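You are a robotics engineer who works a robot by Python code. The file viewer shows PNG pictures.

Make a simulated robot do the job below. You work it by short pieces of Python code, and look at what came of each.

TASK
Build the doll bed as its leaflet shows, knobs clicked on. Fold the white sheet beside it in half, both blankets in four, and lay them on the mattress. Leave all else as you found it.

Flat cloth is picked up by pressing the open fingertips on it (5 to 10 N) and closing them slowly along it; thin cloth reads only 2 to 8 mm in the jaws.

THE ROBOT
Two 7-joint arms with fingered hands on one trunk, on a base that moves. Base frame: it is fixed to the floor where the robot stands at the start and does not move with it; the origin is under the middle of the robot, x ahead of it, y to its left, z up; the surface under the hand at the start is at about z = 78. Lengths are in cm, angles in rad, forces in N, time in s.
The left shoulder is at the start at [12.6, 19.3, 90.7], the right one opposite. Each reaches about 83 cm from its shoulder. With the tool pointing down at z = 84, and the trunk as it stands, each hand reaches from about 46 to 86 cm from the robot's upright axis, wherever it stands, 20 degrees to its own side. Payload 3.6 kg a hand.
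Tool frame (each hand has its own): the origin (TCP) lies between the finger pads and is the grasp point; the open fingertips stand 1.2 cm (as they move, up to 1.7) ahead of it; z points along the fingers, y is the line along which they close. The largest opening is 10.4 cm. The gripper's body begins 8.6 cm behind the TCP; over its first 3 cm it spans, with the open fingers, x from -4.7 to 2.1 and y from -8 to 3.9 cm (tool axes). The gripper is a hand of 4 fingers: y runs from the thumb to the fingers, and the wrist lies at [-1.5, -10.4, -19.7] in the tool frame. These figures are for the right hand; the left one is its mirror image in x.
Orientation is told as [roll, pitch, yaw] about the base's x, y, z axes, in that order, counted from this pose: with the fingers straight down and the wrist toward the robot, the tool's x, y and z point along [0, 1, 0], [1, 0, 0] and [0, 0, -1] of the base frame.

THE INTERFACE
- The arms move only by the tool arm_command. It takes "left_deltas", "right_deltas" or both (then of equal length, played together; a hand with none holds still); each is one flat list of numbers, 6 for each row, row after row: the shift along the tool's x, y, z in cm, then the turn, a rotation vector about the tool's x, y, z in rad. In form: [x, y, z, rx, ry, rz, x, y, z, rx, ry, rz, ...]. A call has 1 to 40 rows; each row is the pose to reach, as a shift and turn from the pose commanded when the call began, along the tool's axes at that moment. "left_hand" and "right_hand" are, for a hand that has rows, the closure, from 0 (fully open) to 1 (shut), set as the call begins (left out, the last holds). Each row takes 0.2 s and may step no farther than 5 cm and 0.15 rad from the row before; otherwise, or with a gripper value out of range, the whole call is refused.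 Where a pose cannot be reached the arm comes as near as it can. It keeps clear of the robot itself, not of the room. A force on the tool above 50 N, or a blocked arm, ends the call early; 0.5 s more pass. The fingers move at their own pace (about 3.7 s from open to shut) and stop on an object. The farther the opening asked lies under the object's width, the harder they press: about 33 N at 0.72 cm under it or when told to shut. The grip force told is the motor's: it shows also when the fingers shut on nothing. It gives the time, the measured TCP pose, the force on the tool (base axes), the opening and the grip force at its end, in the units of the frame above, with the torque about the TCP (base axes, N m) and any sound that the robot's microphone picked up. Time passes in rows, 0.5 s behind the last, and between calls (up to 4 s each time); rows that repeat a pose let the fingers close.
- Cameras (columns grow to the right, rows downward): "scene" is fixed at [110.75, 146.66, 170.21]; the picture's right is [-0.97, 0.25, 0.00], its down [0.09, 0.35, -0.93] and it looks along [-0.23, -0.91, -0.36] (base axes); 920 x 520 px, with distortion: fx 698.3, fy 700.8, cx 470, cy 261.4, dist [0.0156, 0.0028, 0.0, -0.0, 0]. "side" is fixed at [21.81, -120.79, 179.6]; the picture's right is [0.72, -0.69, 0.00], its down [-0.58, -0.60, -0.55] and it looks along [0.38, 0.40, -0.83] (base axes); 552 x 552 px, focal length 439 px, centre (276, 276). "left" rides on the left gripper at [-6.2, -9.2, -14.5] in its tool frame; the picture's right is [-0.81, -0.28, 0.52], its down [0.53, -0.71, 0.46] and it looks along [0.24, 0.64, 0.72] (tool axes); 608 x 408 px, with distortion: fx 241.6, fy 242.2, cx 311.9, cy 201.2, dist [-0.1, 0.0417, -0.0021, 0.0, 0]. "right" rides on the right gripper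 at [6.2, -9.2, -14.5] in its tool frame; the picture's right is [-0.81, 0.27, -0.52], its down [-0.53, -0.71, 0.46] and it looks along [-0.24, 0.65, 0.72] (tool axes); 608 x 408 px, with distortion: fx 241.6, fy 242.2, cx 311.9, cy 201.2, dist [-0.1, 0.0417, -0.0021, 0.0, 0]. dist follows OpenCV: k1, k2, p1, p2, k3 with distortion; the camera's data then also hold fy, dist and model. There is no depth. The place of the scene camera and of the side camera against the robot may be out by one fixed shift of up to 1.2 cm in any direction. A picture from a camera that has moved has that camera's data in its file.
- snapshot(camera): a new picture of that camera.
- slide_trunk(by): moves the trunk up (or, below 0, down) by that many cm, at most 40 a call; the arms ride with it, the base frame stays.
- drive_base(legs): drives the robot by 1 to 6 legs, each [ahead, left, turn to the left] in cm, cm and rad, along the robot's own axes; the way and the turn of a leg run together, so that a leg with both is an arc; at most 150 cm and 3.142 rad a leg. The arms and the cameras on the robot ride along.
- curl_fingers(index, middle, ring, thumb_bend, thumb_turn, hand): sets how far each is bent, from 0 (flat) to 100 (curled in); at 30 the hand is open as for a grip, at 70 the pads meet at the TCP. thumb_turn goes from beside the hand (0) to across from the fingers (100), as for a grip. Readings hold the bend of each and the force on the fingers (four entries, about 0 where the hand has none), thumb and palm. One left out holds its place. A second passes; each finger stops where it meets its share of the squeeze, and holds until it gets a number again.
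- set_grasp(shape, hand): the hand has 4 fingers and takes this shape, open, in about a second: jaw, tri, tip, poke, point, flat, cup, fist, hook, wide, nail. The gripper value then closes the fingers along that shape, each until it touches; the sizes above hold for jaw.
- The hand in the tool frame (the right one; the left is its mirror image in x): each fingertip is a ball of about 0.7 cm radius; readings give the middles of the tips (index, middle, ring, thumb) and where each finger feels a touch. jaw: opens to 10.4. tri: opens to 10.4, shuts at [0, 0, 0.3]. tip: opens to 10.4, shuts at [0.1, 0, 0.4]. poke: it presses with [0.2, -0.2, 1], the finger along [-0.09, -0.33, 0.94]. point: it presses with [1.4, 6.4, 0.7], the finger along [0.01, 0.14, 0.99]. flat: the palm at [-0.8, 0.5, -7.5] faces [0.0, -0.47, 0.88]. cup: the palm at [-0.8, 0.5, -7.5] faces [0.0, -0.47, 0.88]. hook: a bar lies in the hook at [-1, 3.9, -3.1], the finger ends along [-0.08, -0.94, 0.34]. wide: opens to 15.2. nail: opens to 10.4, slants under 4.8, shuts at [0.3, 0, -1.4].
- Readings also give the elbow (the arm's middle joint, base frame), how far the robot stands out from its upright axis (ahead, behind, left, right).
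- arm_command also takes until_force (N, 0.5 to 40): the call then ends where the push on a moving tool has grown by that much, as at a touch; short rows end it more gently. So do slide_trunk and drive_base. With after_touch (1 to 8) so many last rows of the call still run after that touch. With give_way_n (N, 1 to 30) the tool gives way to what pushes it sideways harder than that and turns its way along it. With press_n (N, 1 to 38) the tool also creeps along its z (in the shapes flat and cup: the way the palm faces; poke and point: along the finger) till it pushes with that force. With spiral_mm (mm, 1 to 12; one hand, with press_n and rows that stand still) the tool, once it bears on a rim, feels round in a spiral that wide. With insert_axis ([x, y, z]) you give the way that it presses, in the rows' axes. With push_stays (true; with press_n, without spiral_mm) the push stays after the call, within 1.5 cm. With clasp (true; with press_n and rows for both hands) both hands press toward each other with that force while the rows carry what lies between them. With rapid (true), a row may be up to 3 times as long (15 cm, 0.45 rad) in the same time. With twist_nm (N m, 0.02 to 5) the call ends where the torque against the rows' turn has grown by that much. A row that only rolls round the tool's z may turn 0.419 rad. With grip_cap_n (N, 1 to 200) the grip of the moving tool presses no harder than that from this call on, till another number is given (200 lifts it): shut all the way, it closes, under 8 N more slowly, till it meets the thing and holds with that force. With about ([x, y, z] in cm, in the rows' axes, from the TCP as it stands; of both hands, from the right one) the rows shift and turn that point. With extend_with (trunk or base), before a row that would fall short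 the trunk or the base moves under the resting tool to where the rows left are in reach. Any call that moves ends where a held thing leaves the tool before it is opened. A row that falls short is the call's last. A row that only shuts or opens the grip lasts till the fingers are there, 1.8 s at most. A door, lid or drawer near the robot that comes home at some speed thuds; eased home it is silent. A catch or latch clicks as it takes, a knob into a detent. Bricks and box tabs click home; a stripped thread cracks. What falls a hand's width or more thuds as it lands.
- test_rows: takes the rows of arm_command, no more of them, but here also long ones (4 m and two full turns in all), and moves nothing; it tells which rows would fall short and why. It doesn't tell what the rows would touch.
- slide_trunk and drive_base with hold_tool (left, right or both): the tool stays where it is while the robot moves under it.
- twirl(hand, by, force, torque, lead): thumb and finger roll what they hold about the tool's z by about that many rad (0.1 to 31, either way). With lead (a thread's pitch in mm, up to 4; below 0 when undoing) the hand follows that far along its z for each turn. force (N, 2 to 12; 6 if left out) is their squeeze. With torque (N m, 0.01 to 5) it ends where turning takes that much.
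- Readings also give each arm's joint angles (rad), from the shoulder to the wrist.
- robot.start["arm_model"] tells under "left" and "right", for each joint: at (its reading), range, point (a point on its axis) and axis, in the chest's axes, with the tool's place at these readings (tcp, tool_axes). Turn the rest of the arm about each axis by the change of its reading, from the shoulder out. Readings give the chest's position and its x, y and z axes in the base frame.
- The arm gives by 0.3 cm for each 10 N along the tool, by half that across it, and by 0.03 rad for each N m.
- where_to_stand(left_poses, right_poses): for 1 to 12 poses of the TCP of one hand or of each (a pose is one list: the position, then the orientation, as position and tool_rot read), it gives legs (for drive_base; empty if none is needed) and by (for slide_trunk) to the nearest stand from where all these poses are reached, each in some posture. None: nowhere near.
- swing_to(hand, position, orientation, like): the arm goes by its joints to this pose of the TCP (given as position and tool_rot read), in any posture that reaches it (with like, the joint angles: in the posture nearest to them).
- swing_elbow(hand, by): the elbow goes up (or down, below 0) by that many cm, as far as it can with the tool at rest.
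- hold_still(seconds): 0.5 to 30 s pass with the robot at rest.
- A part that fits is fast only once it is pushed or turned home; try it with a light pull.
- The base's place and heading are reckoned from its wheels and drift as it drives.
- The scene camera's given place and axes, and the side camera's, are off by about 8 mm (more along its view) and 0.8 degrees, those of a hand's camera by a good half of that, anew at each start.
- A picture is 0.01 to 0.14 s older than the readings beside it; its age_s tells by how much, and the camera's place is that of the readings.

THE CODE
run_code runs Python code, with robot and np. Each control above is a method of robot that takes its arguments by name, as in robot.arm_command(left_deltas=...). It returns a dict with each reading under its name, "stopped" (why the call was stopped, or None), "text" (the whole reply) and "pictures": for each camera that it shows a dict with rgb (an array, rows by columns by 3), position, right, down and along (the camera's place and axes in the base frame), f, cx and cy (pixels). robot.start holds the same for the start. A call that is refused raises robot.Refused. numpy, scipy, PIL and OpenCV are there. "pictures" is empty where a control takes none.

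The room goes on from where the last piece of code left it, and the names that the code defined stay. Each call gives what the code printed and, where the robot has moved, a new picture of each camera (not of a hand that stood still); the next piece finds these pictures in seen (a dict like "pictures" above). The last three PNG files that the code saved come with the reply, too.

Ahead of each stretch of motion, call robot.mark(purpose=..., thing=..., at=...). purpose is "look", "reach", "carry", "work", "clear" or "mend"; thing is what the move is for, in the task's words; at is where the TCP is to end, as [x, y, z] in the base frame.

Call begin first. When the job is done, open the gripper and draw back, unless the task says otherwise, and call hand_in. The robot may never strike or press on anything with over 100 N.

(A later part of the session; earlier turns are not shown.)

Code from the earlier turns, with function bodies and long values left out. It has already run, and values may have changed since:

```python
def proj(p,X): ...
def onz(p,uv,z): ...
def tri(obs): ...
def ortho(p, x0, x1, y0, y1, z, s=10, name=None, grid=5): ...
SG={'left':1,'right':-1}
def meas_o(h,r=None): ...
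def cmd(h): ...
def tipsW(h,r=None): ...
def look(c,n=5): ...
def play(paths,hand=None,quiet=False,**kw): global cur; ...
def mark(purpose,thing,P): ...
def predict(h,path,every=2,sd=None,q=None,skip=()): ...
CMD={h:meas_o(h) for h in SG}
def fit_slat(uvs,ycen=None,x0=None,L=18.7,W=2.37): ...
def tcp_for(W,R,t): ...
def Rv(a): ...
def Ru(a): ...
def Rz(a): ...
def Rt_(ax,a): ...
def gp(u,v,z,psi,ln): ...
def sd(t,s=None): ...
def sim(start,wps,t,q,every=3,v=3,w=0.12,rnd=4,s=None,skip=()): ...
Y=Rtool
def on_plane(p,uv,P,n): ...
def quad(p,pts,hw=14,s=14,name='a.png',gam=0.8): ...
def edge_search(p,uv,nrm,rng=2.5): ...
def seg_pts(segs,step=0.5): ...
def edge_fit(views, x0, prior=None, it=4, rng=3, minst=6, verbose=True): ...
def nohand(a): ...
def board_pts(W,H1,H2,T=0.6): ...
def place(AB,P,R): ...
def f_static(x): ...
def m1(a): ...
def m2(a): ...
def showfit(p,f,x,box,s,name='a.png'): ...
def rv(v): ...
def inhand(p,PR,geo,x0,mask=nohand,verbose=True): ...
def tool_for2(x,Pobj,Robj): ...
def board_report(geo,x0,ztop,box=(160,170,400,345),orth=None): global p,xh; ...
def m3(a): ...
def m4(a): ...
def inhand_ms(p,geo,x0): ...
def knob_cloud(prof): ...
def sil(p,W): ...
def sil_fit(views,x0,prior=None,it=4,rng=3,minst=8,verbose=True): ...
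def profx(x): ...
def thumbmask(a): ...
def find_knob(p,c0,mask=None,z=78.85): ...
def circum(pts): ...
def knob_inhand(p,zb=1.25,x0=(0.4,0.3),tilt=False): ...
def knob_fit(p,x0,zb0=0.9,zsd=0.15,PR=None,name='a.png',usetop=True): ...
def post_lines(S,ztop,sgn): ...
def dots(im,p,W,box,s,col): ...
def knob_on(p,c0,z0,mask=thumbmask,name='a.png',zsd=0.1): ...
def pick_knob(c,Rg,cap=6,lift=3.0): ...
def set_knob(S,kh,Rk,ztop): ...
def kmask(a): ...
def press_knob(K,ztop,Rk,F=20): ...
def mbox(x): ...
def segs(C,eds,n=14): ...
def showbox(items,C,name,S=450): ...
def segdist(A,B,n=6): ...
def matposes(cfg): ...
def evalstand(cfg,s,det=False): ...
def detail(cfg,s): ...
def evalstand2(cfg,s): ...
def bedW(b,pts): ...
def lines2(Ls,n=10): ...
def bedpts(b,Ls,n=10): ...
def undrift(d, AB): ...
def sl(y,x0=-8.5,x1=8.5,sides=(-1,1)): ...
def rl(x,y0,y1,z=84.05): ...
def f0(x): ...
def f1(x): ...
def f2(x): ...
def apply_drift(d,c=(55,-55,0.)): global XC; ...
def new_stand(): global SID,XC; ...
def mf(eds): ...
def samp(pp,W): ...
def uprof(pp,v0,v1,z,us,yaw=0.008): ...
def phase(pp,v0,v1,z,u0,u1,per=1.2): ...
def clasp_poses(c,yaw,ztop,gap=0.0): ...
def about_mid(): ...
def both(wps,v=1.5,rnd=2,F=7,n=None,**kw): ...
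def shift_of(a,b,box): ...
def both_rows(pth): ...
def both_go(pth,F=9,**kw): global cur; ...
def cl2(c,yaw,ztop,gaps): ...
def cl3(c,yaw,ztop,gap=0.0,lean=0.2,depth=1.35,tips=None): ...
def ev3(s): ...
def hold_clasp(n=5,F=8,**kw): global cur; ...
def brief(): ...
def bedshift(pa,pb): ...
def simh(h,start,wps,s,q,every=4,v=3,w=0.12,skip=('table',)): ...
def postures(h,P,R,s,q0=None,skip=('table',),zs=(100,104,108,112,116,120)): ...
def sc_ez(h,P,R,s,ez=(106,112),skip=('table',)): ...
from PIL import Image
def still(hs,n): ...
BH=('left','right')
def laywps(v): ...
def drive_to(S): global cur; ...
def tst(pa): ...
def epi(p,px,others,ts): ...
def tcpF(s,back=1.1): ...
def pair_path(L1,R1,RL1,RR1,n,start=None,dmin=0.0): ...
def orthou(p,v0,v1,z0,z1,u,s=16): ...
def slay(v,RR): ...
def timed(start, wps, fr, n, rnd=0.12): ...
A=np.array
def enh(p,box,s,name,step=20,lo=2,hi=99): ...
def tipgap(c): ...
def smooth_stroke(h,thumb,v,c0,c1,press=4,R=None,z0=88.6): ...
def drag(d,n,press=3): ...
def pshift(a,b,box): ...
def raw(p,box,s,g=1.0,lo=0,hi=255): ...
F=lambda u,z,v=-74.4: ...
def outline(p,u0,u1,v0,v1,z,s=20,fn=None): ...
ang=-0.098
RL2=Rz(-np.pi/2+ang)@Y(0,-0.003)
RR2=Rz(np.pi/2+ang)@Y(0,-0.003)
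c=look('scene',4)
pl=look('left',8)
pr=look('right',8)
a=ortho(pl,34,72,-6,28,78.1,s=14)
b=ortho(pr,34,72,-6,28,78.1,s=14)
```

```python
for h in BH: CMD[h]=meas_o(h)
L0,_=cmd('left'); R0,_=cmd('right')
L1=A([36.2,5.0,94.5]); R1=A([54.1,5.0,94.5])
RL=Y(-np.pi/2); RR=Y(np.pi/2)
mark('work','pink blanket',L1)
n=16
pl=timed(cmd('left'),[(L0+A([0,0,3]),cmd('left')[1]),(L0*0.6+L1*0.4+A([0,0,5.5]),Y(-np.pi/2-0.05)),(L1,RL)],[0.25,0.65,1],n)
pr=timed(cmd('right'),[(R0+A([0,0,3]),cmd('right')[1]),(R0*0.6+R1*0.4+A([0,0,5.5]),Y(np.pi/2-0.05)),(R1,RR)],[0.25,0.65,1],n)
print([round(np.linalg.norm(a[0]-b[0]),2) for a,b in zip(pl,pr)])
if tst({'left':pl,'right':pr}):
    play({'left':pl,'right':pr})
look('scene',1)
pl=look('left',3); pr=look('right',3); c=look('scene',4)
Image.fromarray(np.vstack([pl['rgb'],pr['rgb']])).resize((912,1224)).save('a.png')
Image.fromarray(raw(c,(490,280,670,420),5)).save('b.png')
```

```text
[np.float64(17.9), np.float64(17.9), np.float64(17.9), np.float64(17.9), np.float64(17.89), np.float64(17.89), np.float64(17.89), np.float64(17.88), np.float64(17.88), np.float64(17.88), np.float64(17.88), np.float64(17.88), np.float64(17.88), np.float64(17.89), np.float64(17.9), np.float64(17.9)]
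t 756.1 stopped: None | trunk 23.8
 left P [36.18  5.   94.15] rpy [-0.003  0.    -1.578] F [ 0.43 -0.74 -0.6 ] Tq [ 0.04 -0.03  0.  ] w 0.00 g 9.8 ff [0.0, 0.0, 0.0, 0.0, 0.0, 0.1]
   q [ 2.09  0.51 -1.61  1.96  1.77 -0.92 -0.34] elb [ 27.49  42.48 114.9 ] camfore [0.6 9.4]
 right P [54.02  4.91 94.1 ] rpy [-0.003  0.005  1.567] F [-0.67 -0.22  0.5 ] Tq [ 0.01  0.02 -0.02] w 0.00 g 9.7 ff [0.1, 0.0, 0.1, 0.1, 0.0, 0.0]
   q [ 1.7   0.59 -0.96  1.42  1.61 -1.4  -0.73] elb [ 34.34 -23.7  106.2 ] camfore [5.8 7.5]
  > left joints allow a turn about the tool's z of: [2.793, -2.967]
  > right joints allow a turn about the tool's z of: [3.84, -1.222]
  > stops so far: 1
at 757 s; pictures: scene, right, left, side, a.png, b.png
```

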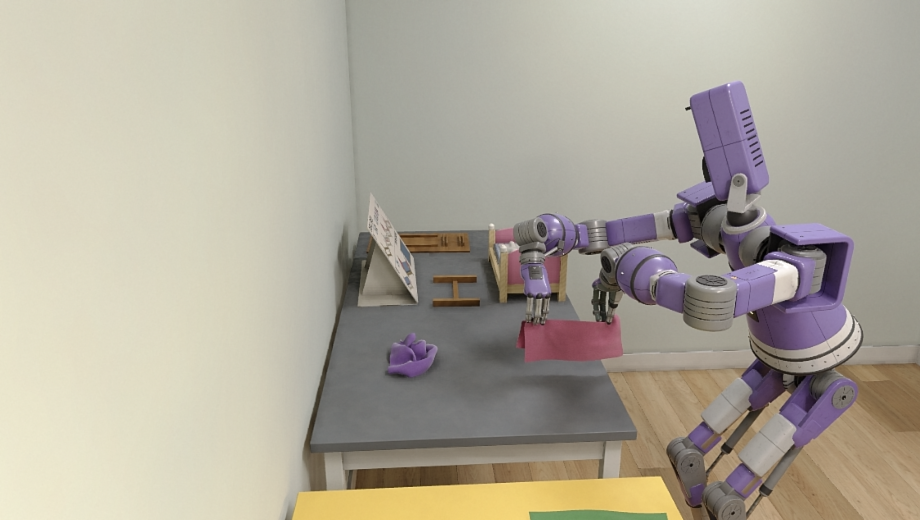

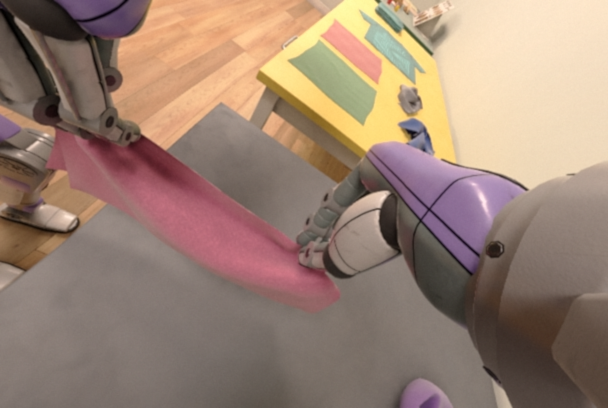

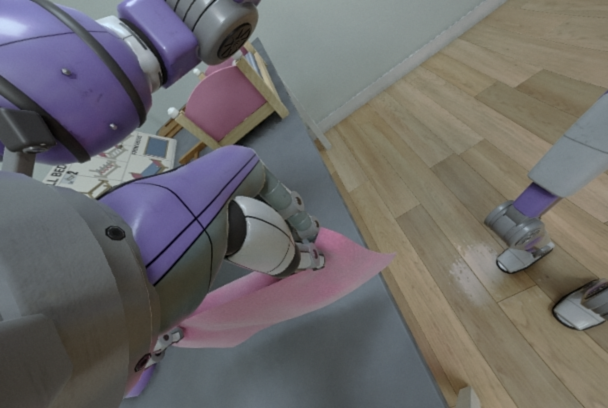

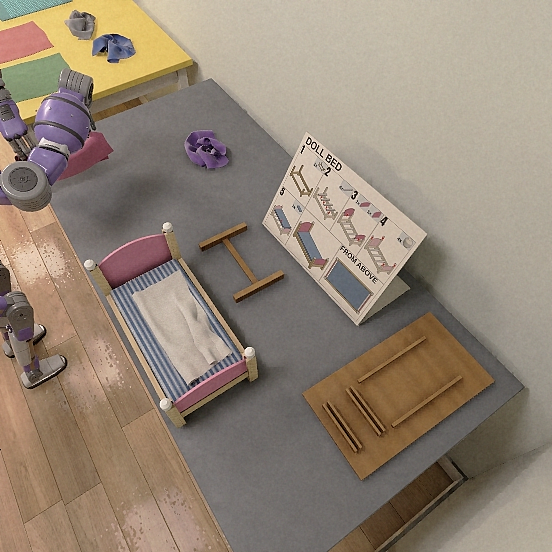

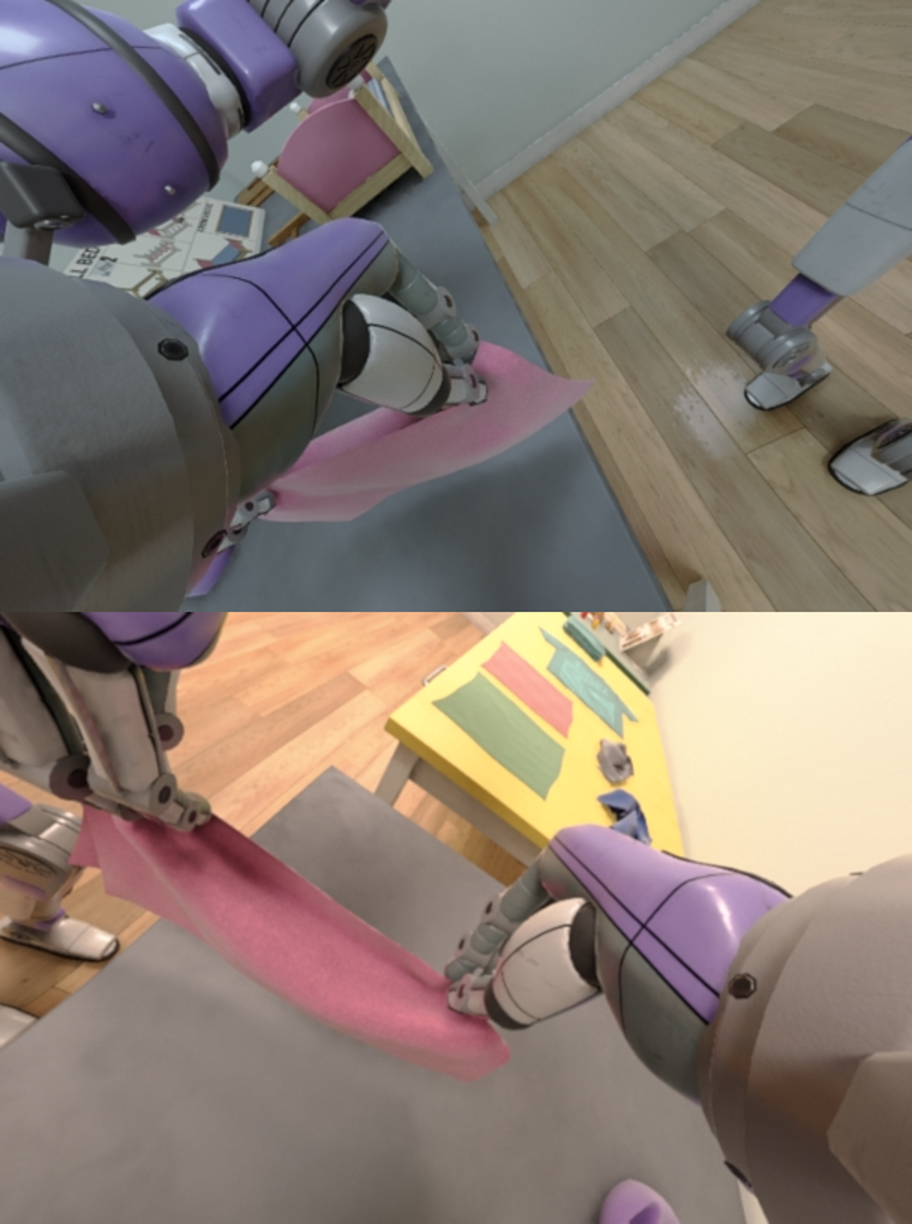

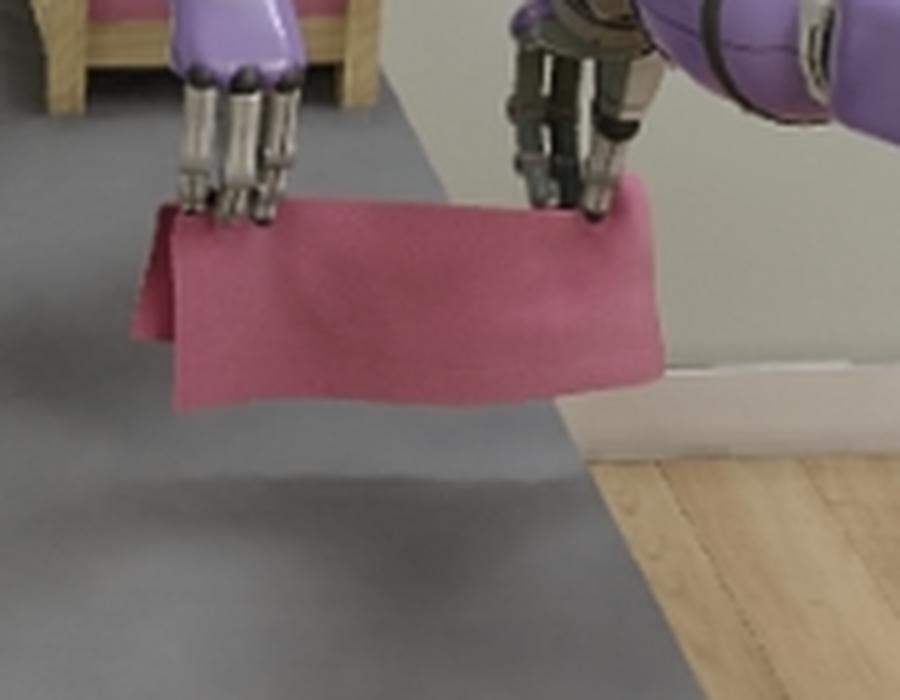

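```python
pl=look('left',6); pr=look('right',6); c=look('scene',6); s=look('side',6)
print('+v near',tri([(c,(623,355.6)),(pl,(396,253))]))
print('+v far',tri([(c,(525,362)),(pl,(236,347))]))
print('-v far',tri([(c,(516.6,347.6)),(pr,(316,313))]))
print('near a',tri([(c,(623,355.6)),(pr,(47,166))]))
enh(s,(40,110,130,190),9,'a.png',10)
enh(pr,(30,100,360,330),3,'b.png',20)
```

```text
+v near (array([31.42,  4.15, 82.81]), [array([-1.1, -0.4]), array([ 2.7, -0.1])])
+v far (array([57.06,  5.06, 82.1 ]), [array([0.3, 0.4]), array([-0.9, -0.3])])
-v far (array([59.76,  3.43, 85.93]), [array([-2.1, -1.1]), array([-4.6, -3.7])])
near a (array([31.23,  4.31, 82.74]), [array([-0.2,  0.1]), array([-0.8, -0.5])])
at 757 s; pictures: a.png, b.png
```

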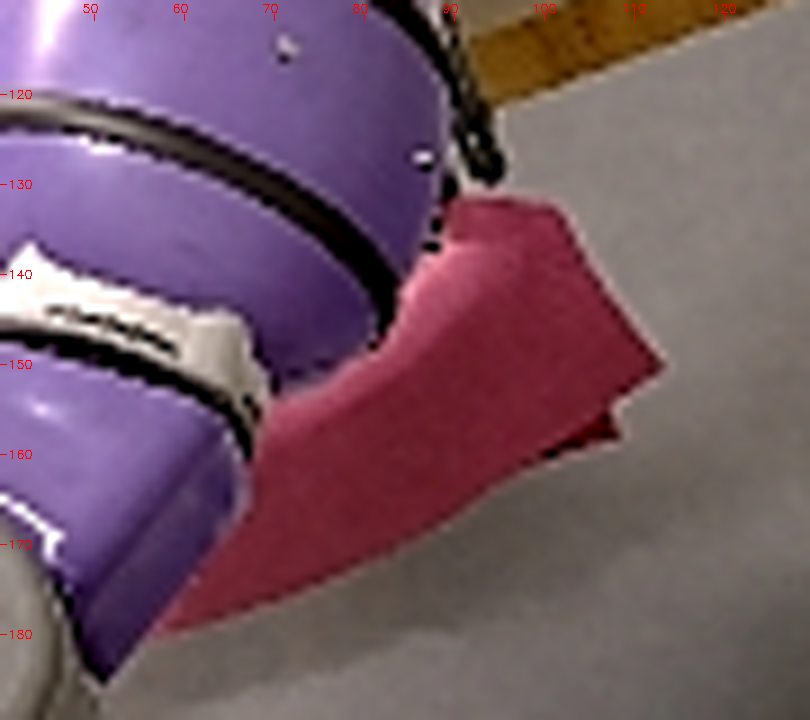

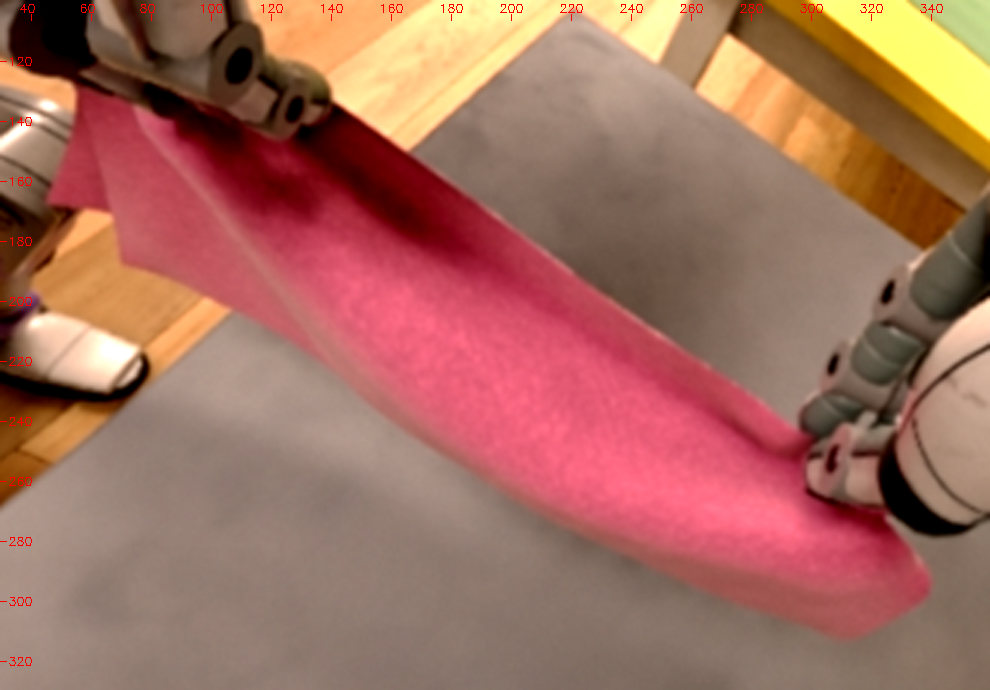

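```python
print('+v far',tri([(c,(525,362)),(pl,(236,347)),(s,(108,157.8))]))
print('-v far',tri([(c,(516.6,347.6)),(s,(113,150))]))
P=tri([(c,(516.6,347.6)),(s,(113,150))])[0]; print(proj(pr,[P]),proj(pl,[P]))
for z in (82,83,84,85,86): 
    Q=onz(pr,[(69.5,186.5)],z)[0]; print(Q,proj(s,[Q]),proj(c,[Q]),proj(pl,[Q]))
print(tipsW('left'),tipsW('right'))
```

```text
+v far (array([57.06,  5.11, 82.16]), [array([0.3, 0.3]), array([-1.1,  0.1]), array([0. , 0.2])])
-v far (array([59.2 ,  3.42, 85.59]), [array([-0., -0.]), array([-0.,  0.])])
[[305.39 307.61]] [[203.72 338.52]]
[33.45  3.84 82.  ] [[ 36.23 190.95]] [[613.77 357.63]] [[383.39 261.25]]
[33.97  3.54 83.  ] [[ 36.72 188.51]] [[611.82 353.74]] [[375.67 258.78]]
[34.48  3.23 84.  ] [[ 37.21 186.03]] [[609.87 349.85]] [[367.67 256.2 ]]
[35.    2.93 85.  ] [[ 37.7  183.53]] [[607.91 345.95]] [[359.37 253.52]]
[35.51  2.63 86.  ] [[ 38.21 180.99]] [[605.96 342.05]] [[350.77 250.74]]
[[35.41  4.43 93.58]
 [37.21  4.7  93.73]
 [39.02  5.05 94.03]
 [36.34  5.65 93.8 ]] [[53.3   5.37 93.66]
 [55.1   5.14 93.59]
 [56.8   4.94 94.09]
 [54.03  4.2  93.76]]
at 757 s; pictures: none, as the robot has not moved
```

```python
print('kink',tri([(pr,(340,296)),(s,(101.5,133))]))
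print('kink',tri([(c,(522,321)),(s,(101.5,133))]))
print('kink',tri([(c,(522,321)),(pr,(340,296))]))
print('top',tri([(c,(525,321.5)),(s,(90,132))]))
enh(c,(505,300,565,375),12,'a.png',10)
enh(pl,(160,200,410,370),4,'b.png',20)
enh(c,(580,300,640,375),12,'c.png',10)
```

```text
kink (array([57.93,  2.91, 93.19]), [array([-1.8,  0.3]), array([ 0.2, -0.5])])
kink (array([57.91,  3.05, 92.95]), [array([0.2, 0. ]), array([ 0.2, -0. ])])
kink (array([58.06,  3.09, 93.04]), [array([-0.4, -0.2]), array([-1.2, -0.9])])
top (array([56.24,  4.49, 93.45]), [array([ 4.6, -0. ]), array([ 4., -1.])])
at 757 s; pictures: a.png, b.png, c.png
```

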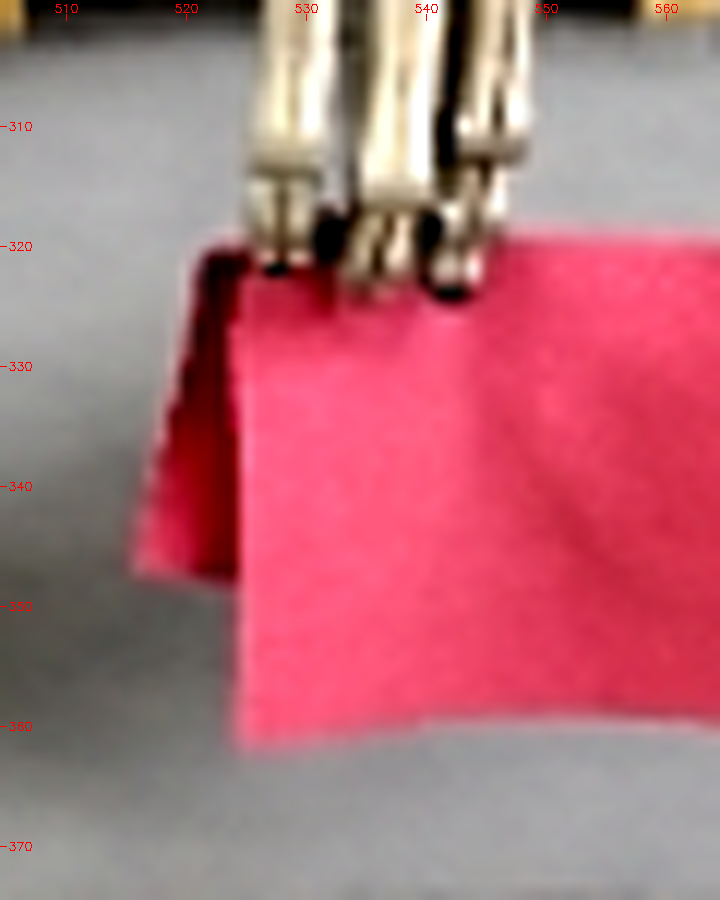

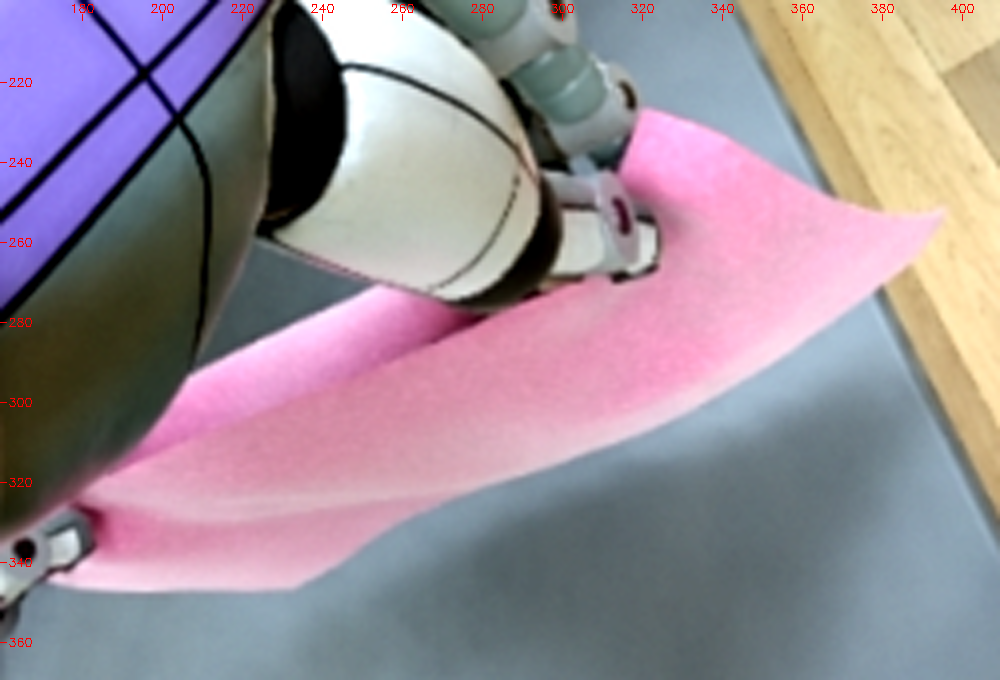

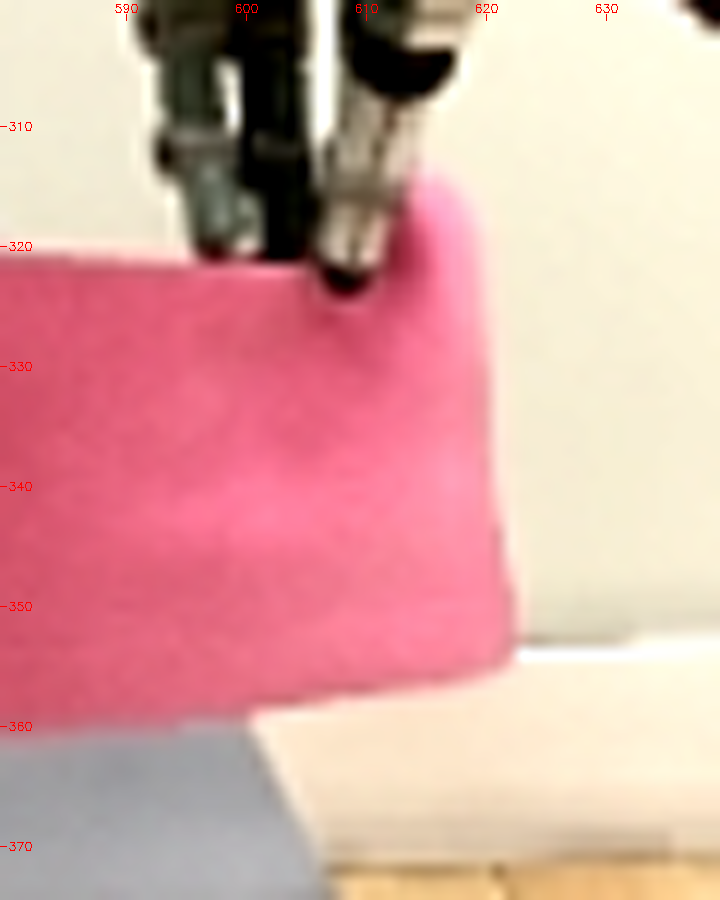

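```python
for h in BH: CMD[h]=meas_o(h)
def layp(h,u,tilt):
    yaw=-SG[h]*np.pi/2
    Rf=lambda t: Y(yaw,0,-t)
    return [(A([u,7.0,90.0]),Rf(0)),(A([u,12.6,85.2]),Rf(tilt*0.5)),(A([u,17.3,81.4]),Rf(tilt)),(A([u,19.6,80.4]),Rf(tilt))]
print(Y(-np.pi/2,0,-0.25)[:,2])
n=18
pl_=timed(cmd('left'),layp('left',35.8,0.25),[0.22,0.56,0.86,1],n)
pr_=timed(cmd('right'),layp('right',53.65,0.12),[0.22,0.56,0.86,1],n)
print(tst({'left':pl_,'right':pr_}))
q=predict('right',pr_,every=4,skip=('table',)); q=predict('left',pl_,every=4,skip=('table',))
```

```text
[ 0.   -0.25 -0.97]
True
0 [53.99  5.05 93.83] [ 1.68  0.56 -0.98  1.37  1.61 -1.39 -0.75] elb [ 33.99 -23.38 106.35] room 15.4 self 10.4 dq 0.04 cam [5.8 7.5]
4 [53.66  7.49 89.63] [ 1.59  0.5  -0.96  1.34  1.52 -1.35 -0.76] elb [ 33.73 -21.48 103.74] room 16.2 self 9.7 dq 0.03 cam [5.6 7.6]
8 [53.65 11.61 86.05] [ 1.61  0.39 -1.08  1.24  1.47 -1.26 -0.74] elb [ 34.51 -17.95 103.48] room 19.4 self 8.5 dq 0.03 cam [5.  8.1]
12 [53.65 15.62 82.76] [ 1.63  0.25 -1.18  1.09  1.45 -1.2  -0.74] elb [ 34.98 -13.61 103.49] room 23.6 self 7.1 dq 0.04 cam [4.5 8.3]
16 [53.65 19.36 80.5 ] [ 1.64  0.11 -1.2   0.91  1.42 -1.16 -0.78] elb [ 34.71  -9.05 103.32] room 28.1 self 5.7 dq 0.04 cam [4.4 8.4]
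17 [53.65 19.6  80.4 ] [ 1.64  0.1  -1.2   0.89  1.41 -1.16 -0.78] elb [ 34.66  -8.75 103.29] room 28.3 self 5.6 dq 0.01 cam [4.4 8.4]
0 [36.15  5.13 93.87] [ 2.04  0.52 -1.61  1.94  1.77 -0.93 -0.37] elb [ 26.77  42.3  114.61] room 48.2 self 9.0 dq 0.05 cam [0.9 9.4]
4 [35.81  7.49 89.63] [ 1.99  0.59 -1.69  1.97  1.73 -0.84 -0.44] elb [ 25.38  44.22 112.97] room 50.1 self 10.0 dq 0.03 cam [0.6 9.5]
8 [35.8  11.61 86.05] [ 1.84  0.75 -1.65  1.96  1.8  -0.79 -0.7 ] elb [ 21.61  47.83 109.49] room 55.1 self 12.1 dq 0.07 cam [1.2 9.4]
12 [35.8  15.62 82.76] [ 1.65  0.87 -1.56  1.88  1.95 -0.79 -1.03] elb [ 17.68  50.13 106.37] room 60.3 self 13.4 dq 0.09 cam [2.  9.3]
16 [35.8  19.36 80.5 ] [ 1.56  0.93 -1.51  1.79  2.09 -0.83 -1.27] elb [ 15.32  51.26 105.31] room 64.3 self 14.1 dq 0.03 cam [2.5 9.1]
17 [35.8 19.6 80.4] [ 1.56  0.94 -1.51  1.79  2.1  -0.83 -1.28] elb [ 15.24  51.32 105.35] room 64.6 self 14.1 dq 0.01 cam [2.6 9.1]
at 757 s; pictures: scene, side
```

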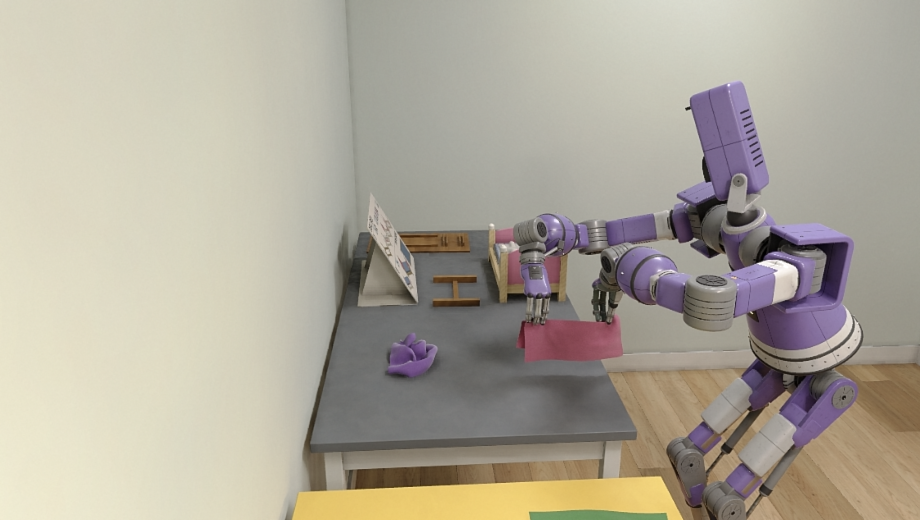

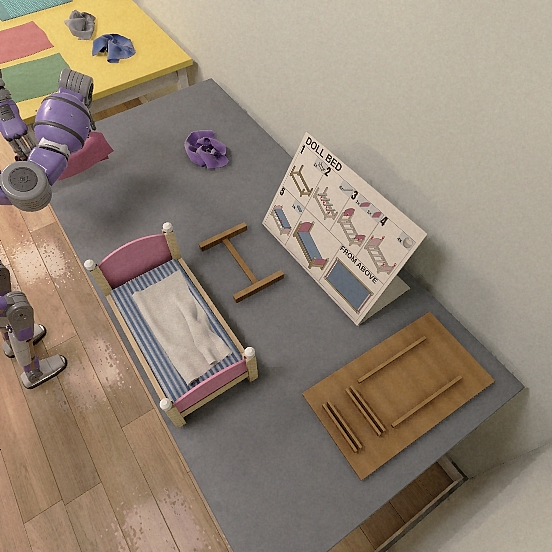

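```python
mark('work','pink blanket',[35.8,19.6,80.4])
play({'left':pl_,'right':pr_})
look('scene',1)
pl=look('left',3); pr=look('right',3); c=look('scene',4); s=look('side',4)
a=ortho(pr,28,64,0,30,78.5,s=16); b=ortho(s,28,64,0,30,78.5,s=16)
Image.fromarray(np.hstack([a,b])).save('a.png')
Image.fromarray(raw(c,(500,330,680,440),5)).save('b.png')
```

```text
t 761.3 stopped: None | trunk 23.9
 left P [35.75 19.69 80.49] rpy [-0.002 -0.246 -1.567] F [ 0.54 -0.21 -0.4 ] Tq [-0.04 -0.05  0.04] w 0.00 g 10.1 ff [0.0, 0.0, 0.0, 0.0, 0.0, 0.0]
   q [ 1.61  0.95 -1.54  1.82  2.08 -0.81 -1.26] elb [ 15.66  51.95 105.7 ] camfore [2.3 9.2]
 right P [53.63 19.63 80.48] rpy [-0.     0.117  1.578] F [-0.81 -0.04  0.7 ] Tq [-0.01  0.02 -0.02] w 0.00 g 9.7 ff [0.0, 0.1, 0.0, 0.0, 0.1, 0.0]
   q [ 1.64  0.12 -1.17  0.96  1.37 -1.18 -0.76] elb [ 35.16  -9.26 102.6 ] camfore [4.4 8.4]
  > left joints allow a turn about the tool's z of: [2.618, -0.524]
  > right joints allow a turn about the tool's z of: [2.443, -0.349]
  > stops so far: 1
at 761 s; pictures: scene, right, left, side, a.png, b.png
```

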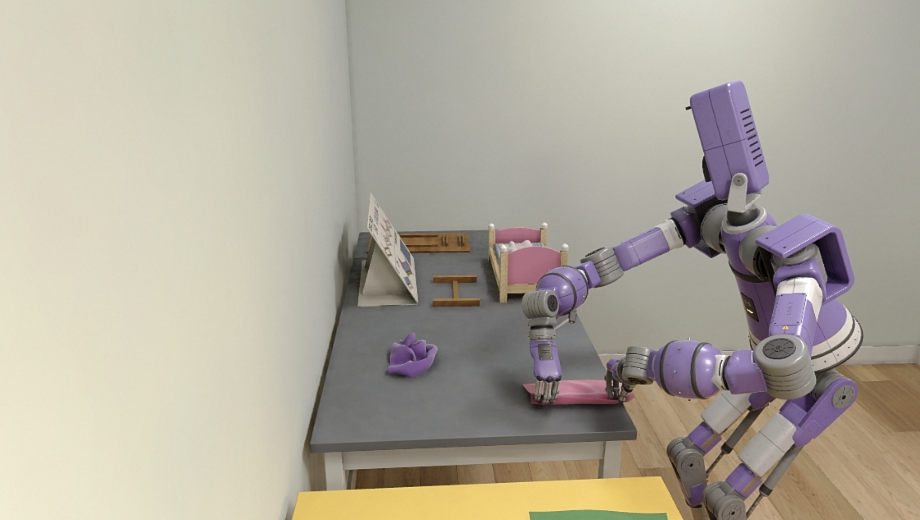

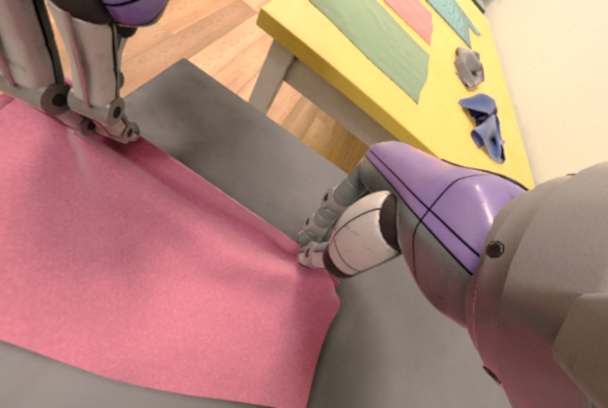

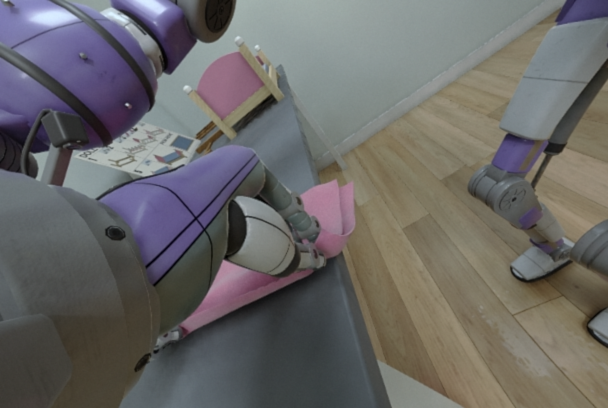

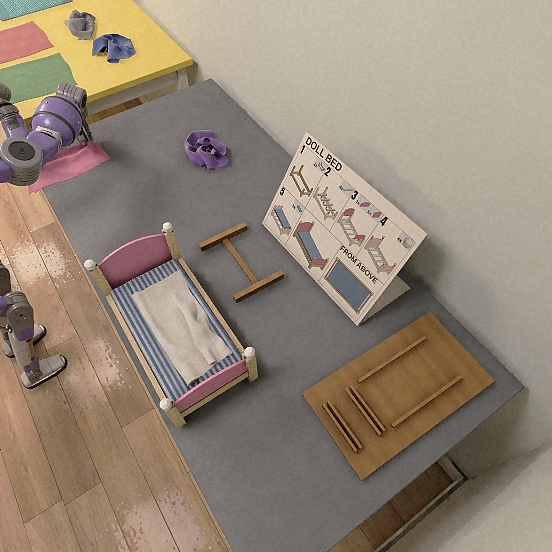

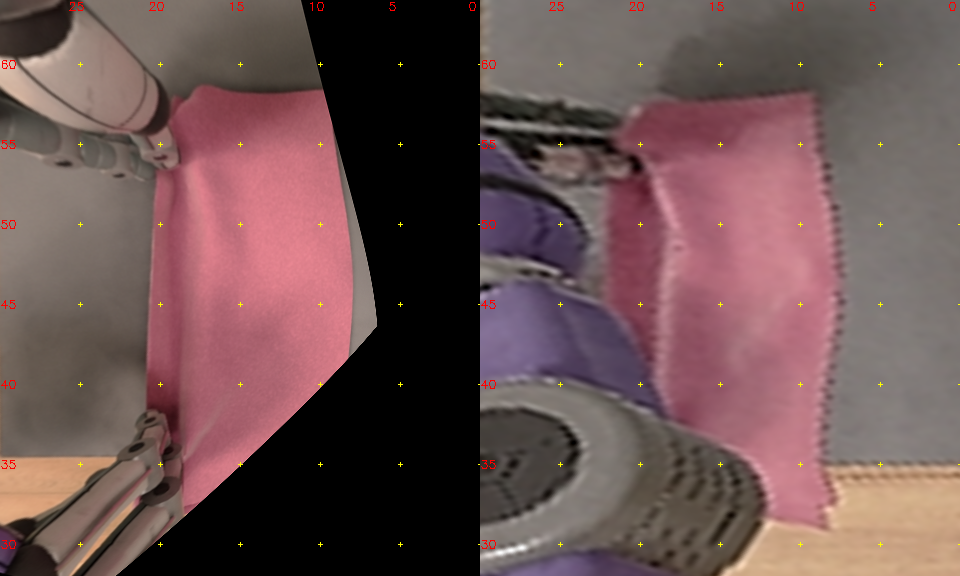

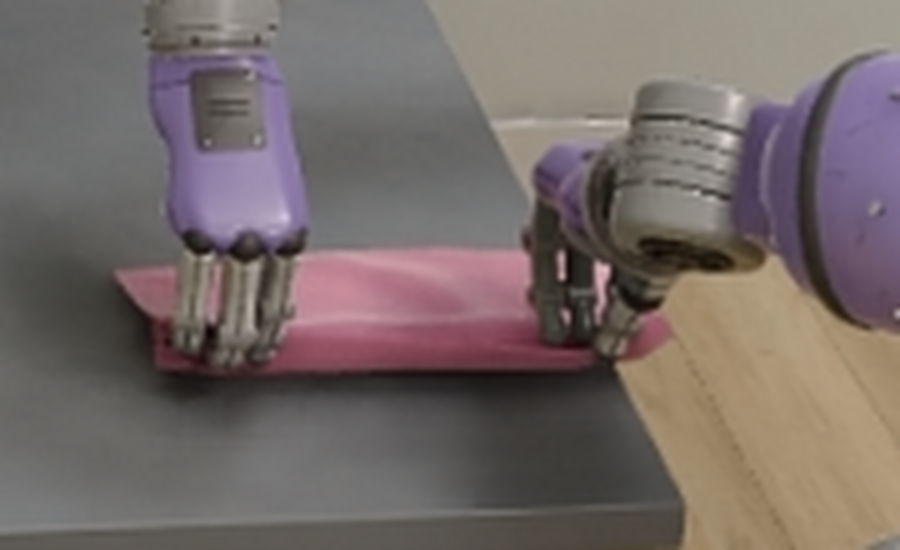

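```python
pl=look('left',8); c=look('scene',8); s=look('side',8)
enh(pl,(270,160,380,280),8,'a.png',20)
enh(c,(510,365,580,420),12,'b.png',10)
enh(s,(15,125,120,205),8,'c.png',10)
```

```text
at 761 s; pictures: a.png, b.png, c.png
```

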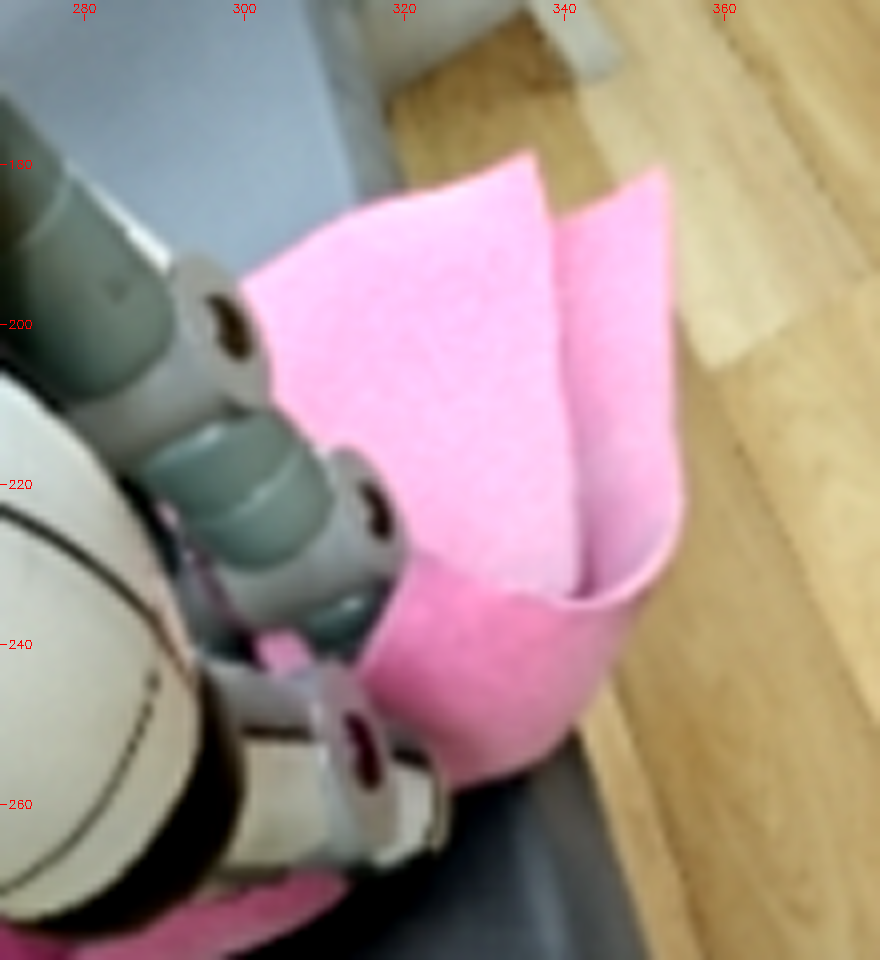

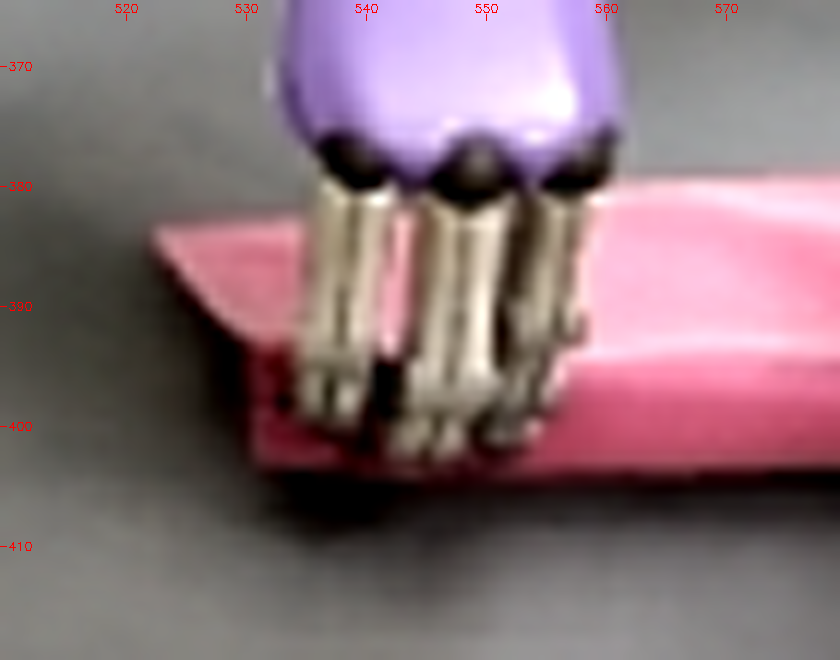

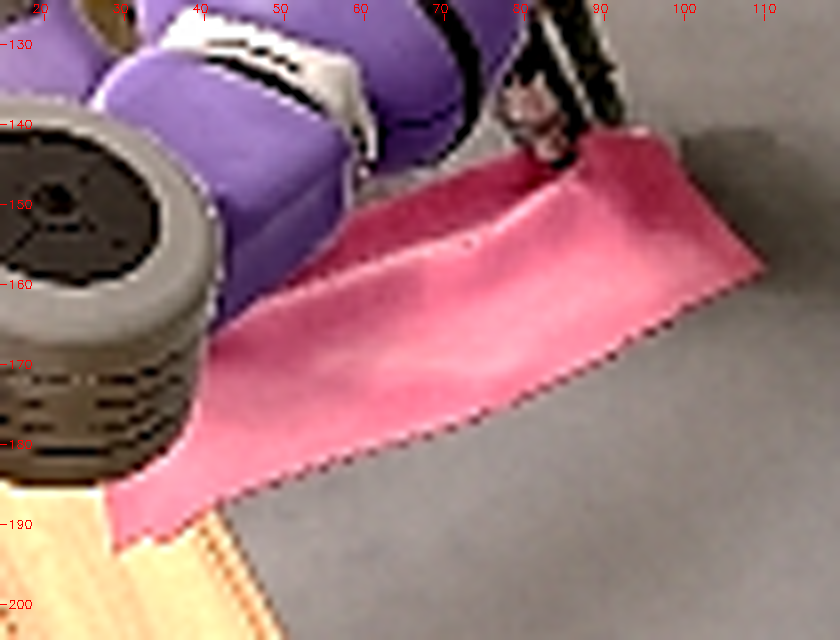

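```python
for h in BH: CMD[h]=meas_o(h)
mark('clear','pink blanket',[35.8,24.5,88])
def rel(h):
    P,R=cmd(h)
    return [(P+A([0,dv,dz]),R) for dv,dz in [(0,0),(0.1,0),(0.4,0),(0.9,0.0),(1.5,0.1),(2.2,0.3),(3.0,0.6),(3.8,1.1),(4.4,1.9),(4.8,3.2),(4.8,4.8),(4.6,6.2),(4.4,7)]]
pa={h:rel(h) for h in BH}
if tst(pa):
    play(pa,{'left':0.72,'right':0.72})
look('scene',1)
pl=look('left',3); pr=look('right',3); c=look('scene',4); s=look('side',4)
a=ortho(pr,28,64,0,30,78.5,s=16); b=ortho(s,28,64,0,30,78.5,s=16)
Image.fromarray(np.hstack([a,b])).save('a.png')
Image.fromarray(raw(c,(500,330,680,440),5)).save('b.png')
```

```text
t 764.9 stopped: None | trunk 23.9
 left P [35.66 24.12 87.47] rpy [-0.003 -0.244 -1.567] F [-0.26 -0.25 -0.3 ] Tq [-0.02 -0.02  0.02] w 2.79 g 0.1 ff [0.0, 0.1, 0.0, 0.1, 0.1, 0.0]
   q [ 1.71  1.09 -1.45  1.89  2.18 -0.97 -1.24] elb [ 12.96  54.14 109.  ] camfore [3.8 8.7]
 right P [53.54 24.04 87.52] rpy [-0.002  0.115  1.578] F [0.  0.  0.5] Tq [ 0.    0.   -0.02] w 2.94 g 0.0 ff [0.0, 0.0, 0.1, 0.0, 0.0, 0.1]
   q [ 1.76  0.01 -1.12  0.9   1.36 -1.27 -0.68] elb [ 35.88  -5.69 106.2 ] camfore [4.7 8.2]
  > left joints allow a turn about the tool's z of: [2.443, -0.698]
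  > right joints allow a turn about the tool's z of: [2.269, -0.349]
  > stops so far: 1
at 765 s; pictures: scene, right, left, side, a.png, b.png
```

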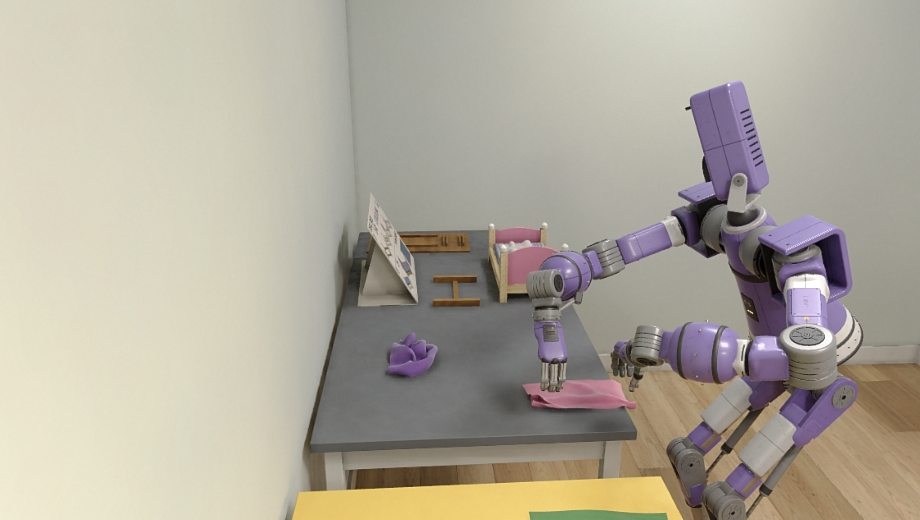

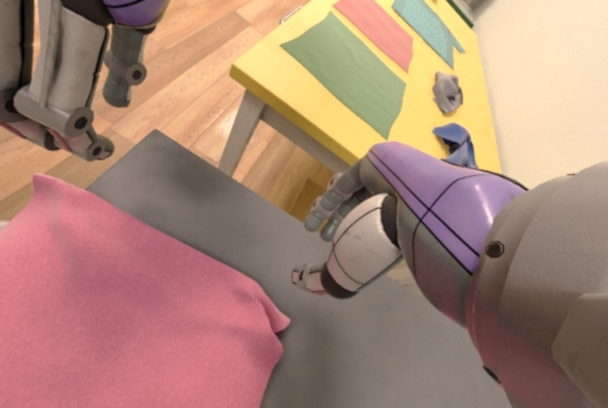

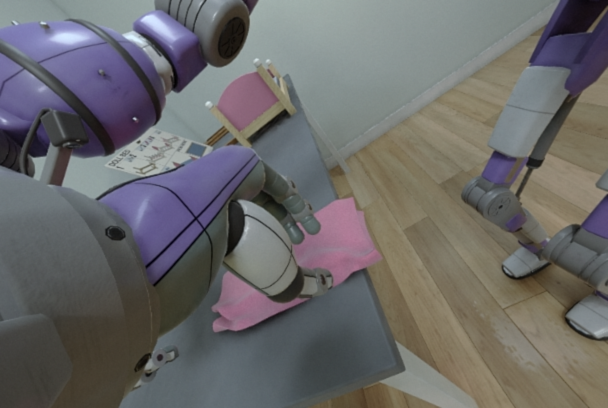

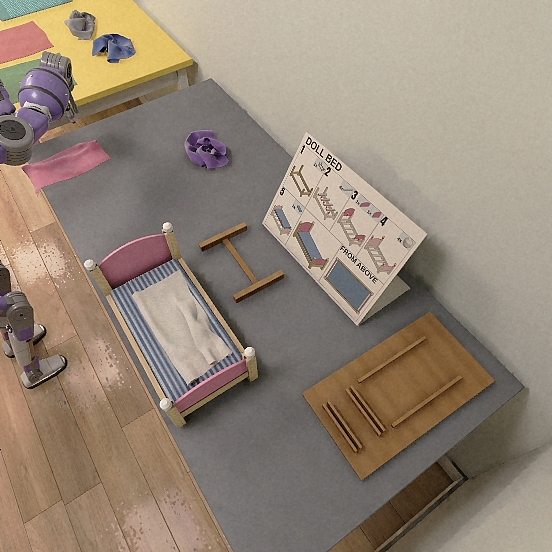

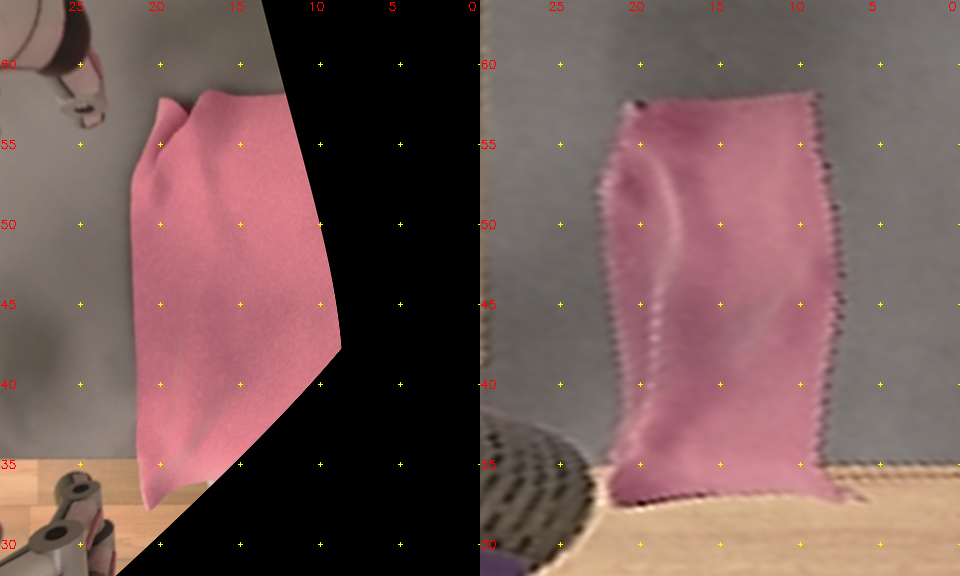

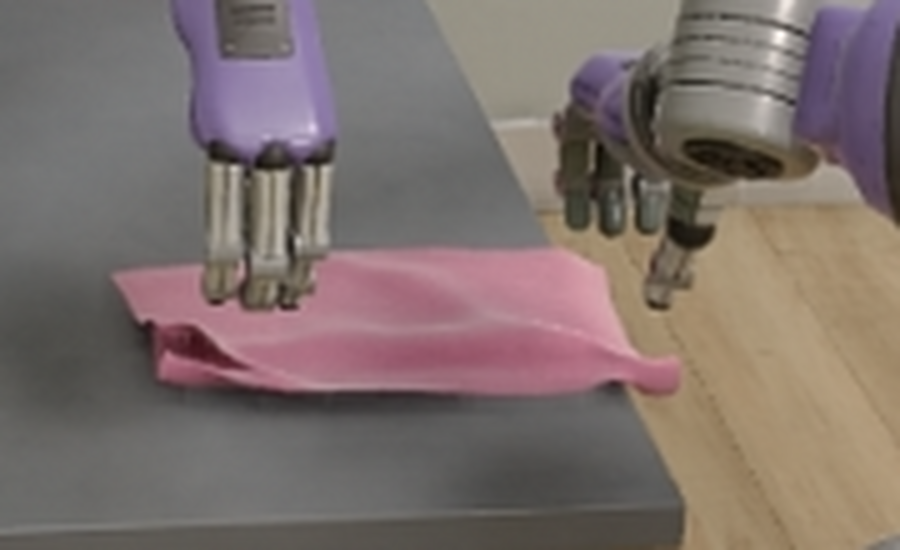

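```python
pl=look('left',8); c=look('scene',8); s=look('side',8); pr=look('right',8)
enh(pl,(290,180,400,300),8,'a.png',20)
enh(c,(590,365,650,420),14,'b.png',10)
enh(s,(10,150,70,205),14,'c.png',10)
```

```text
at 765 s; pictures: a.png, b.png, c.png
```

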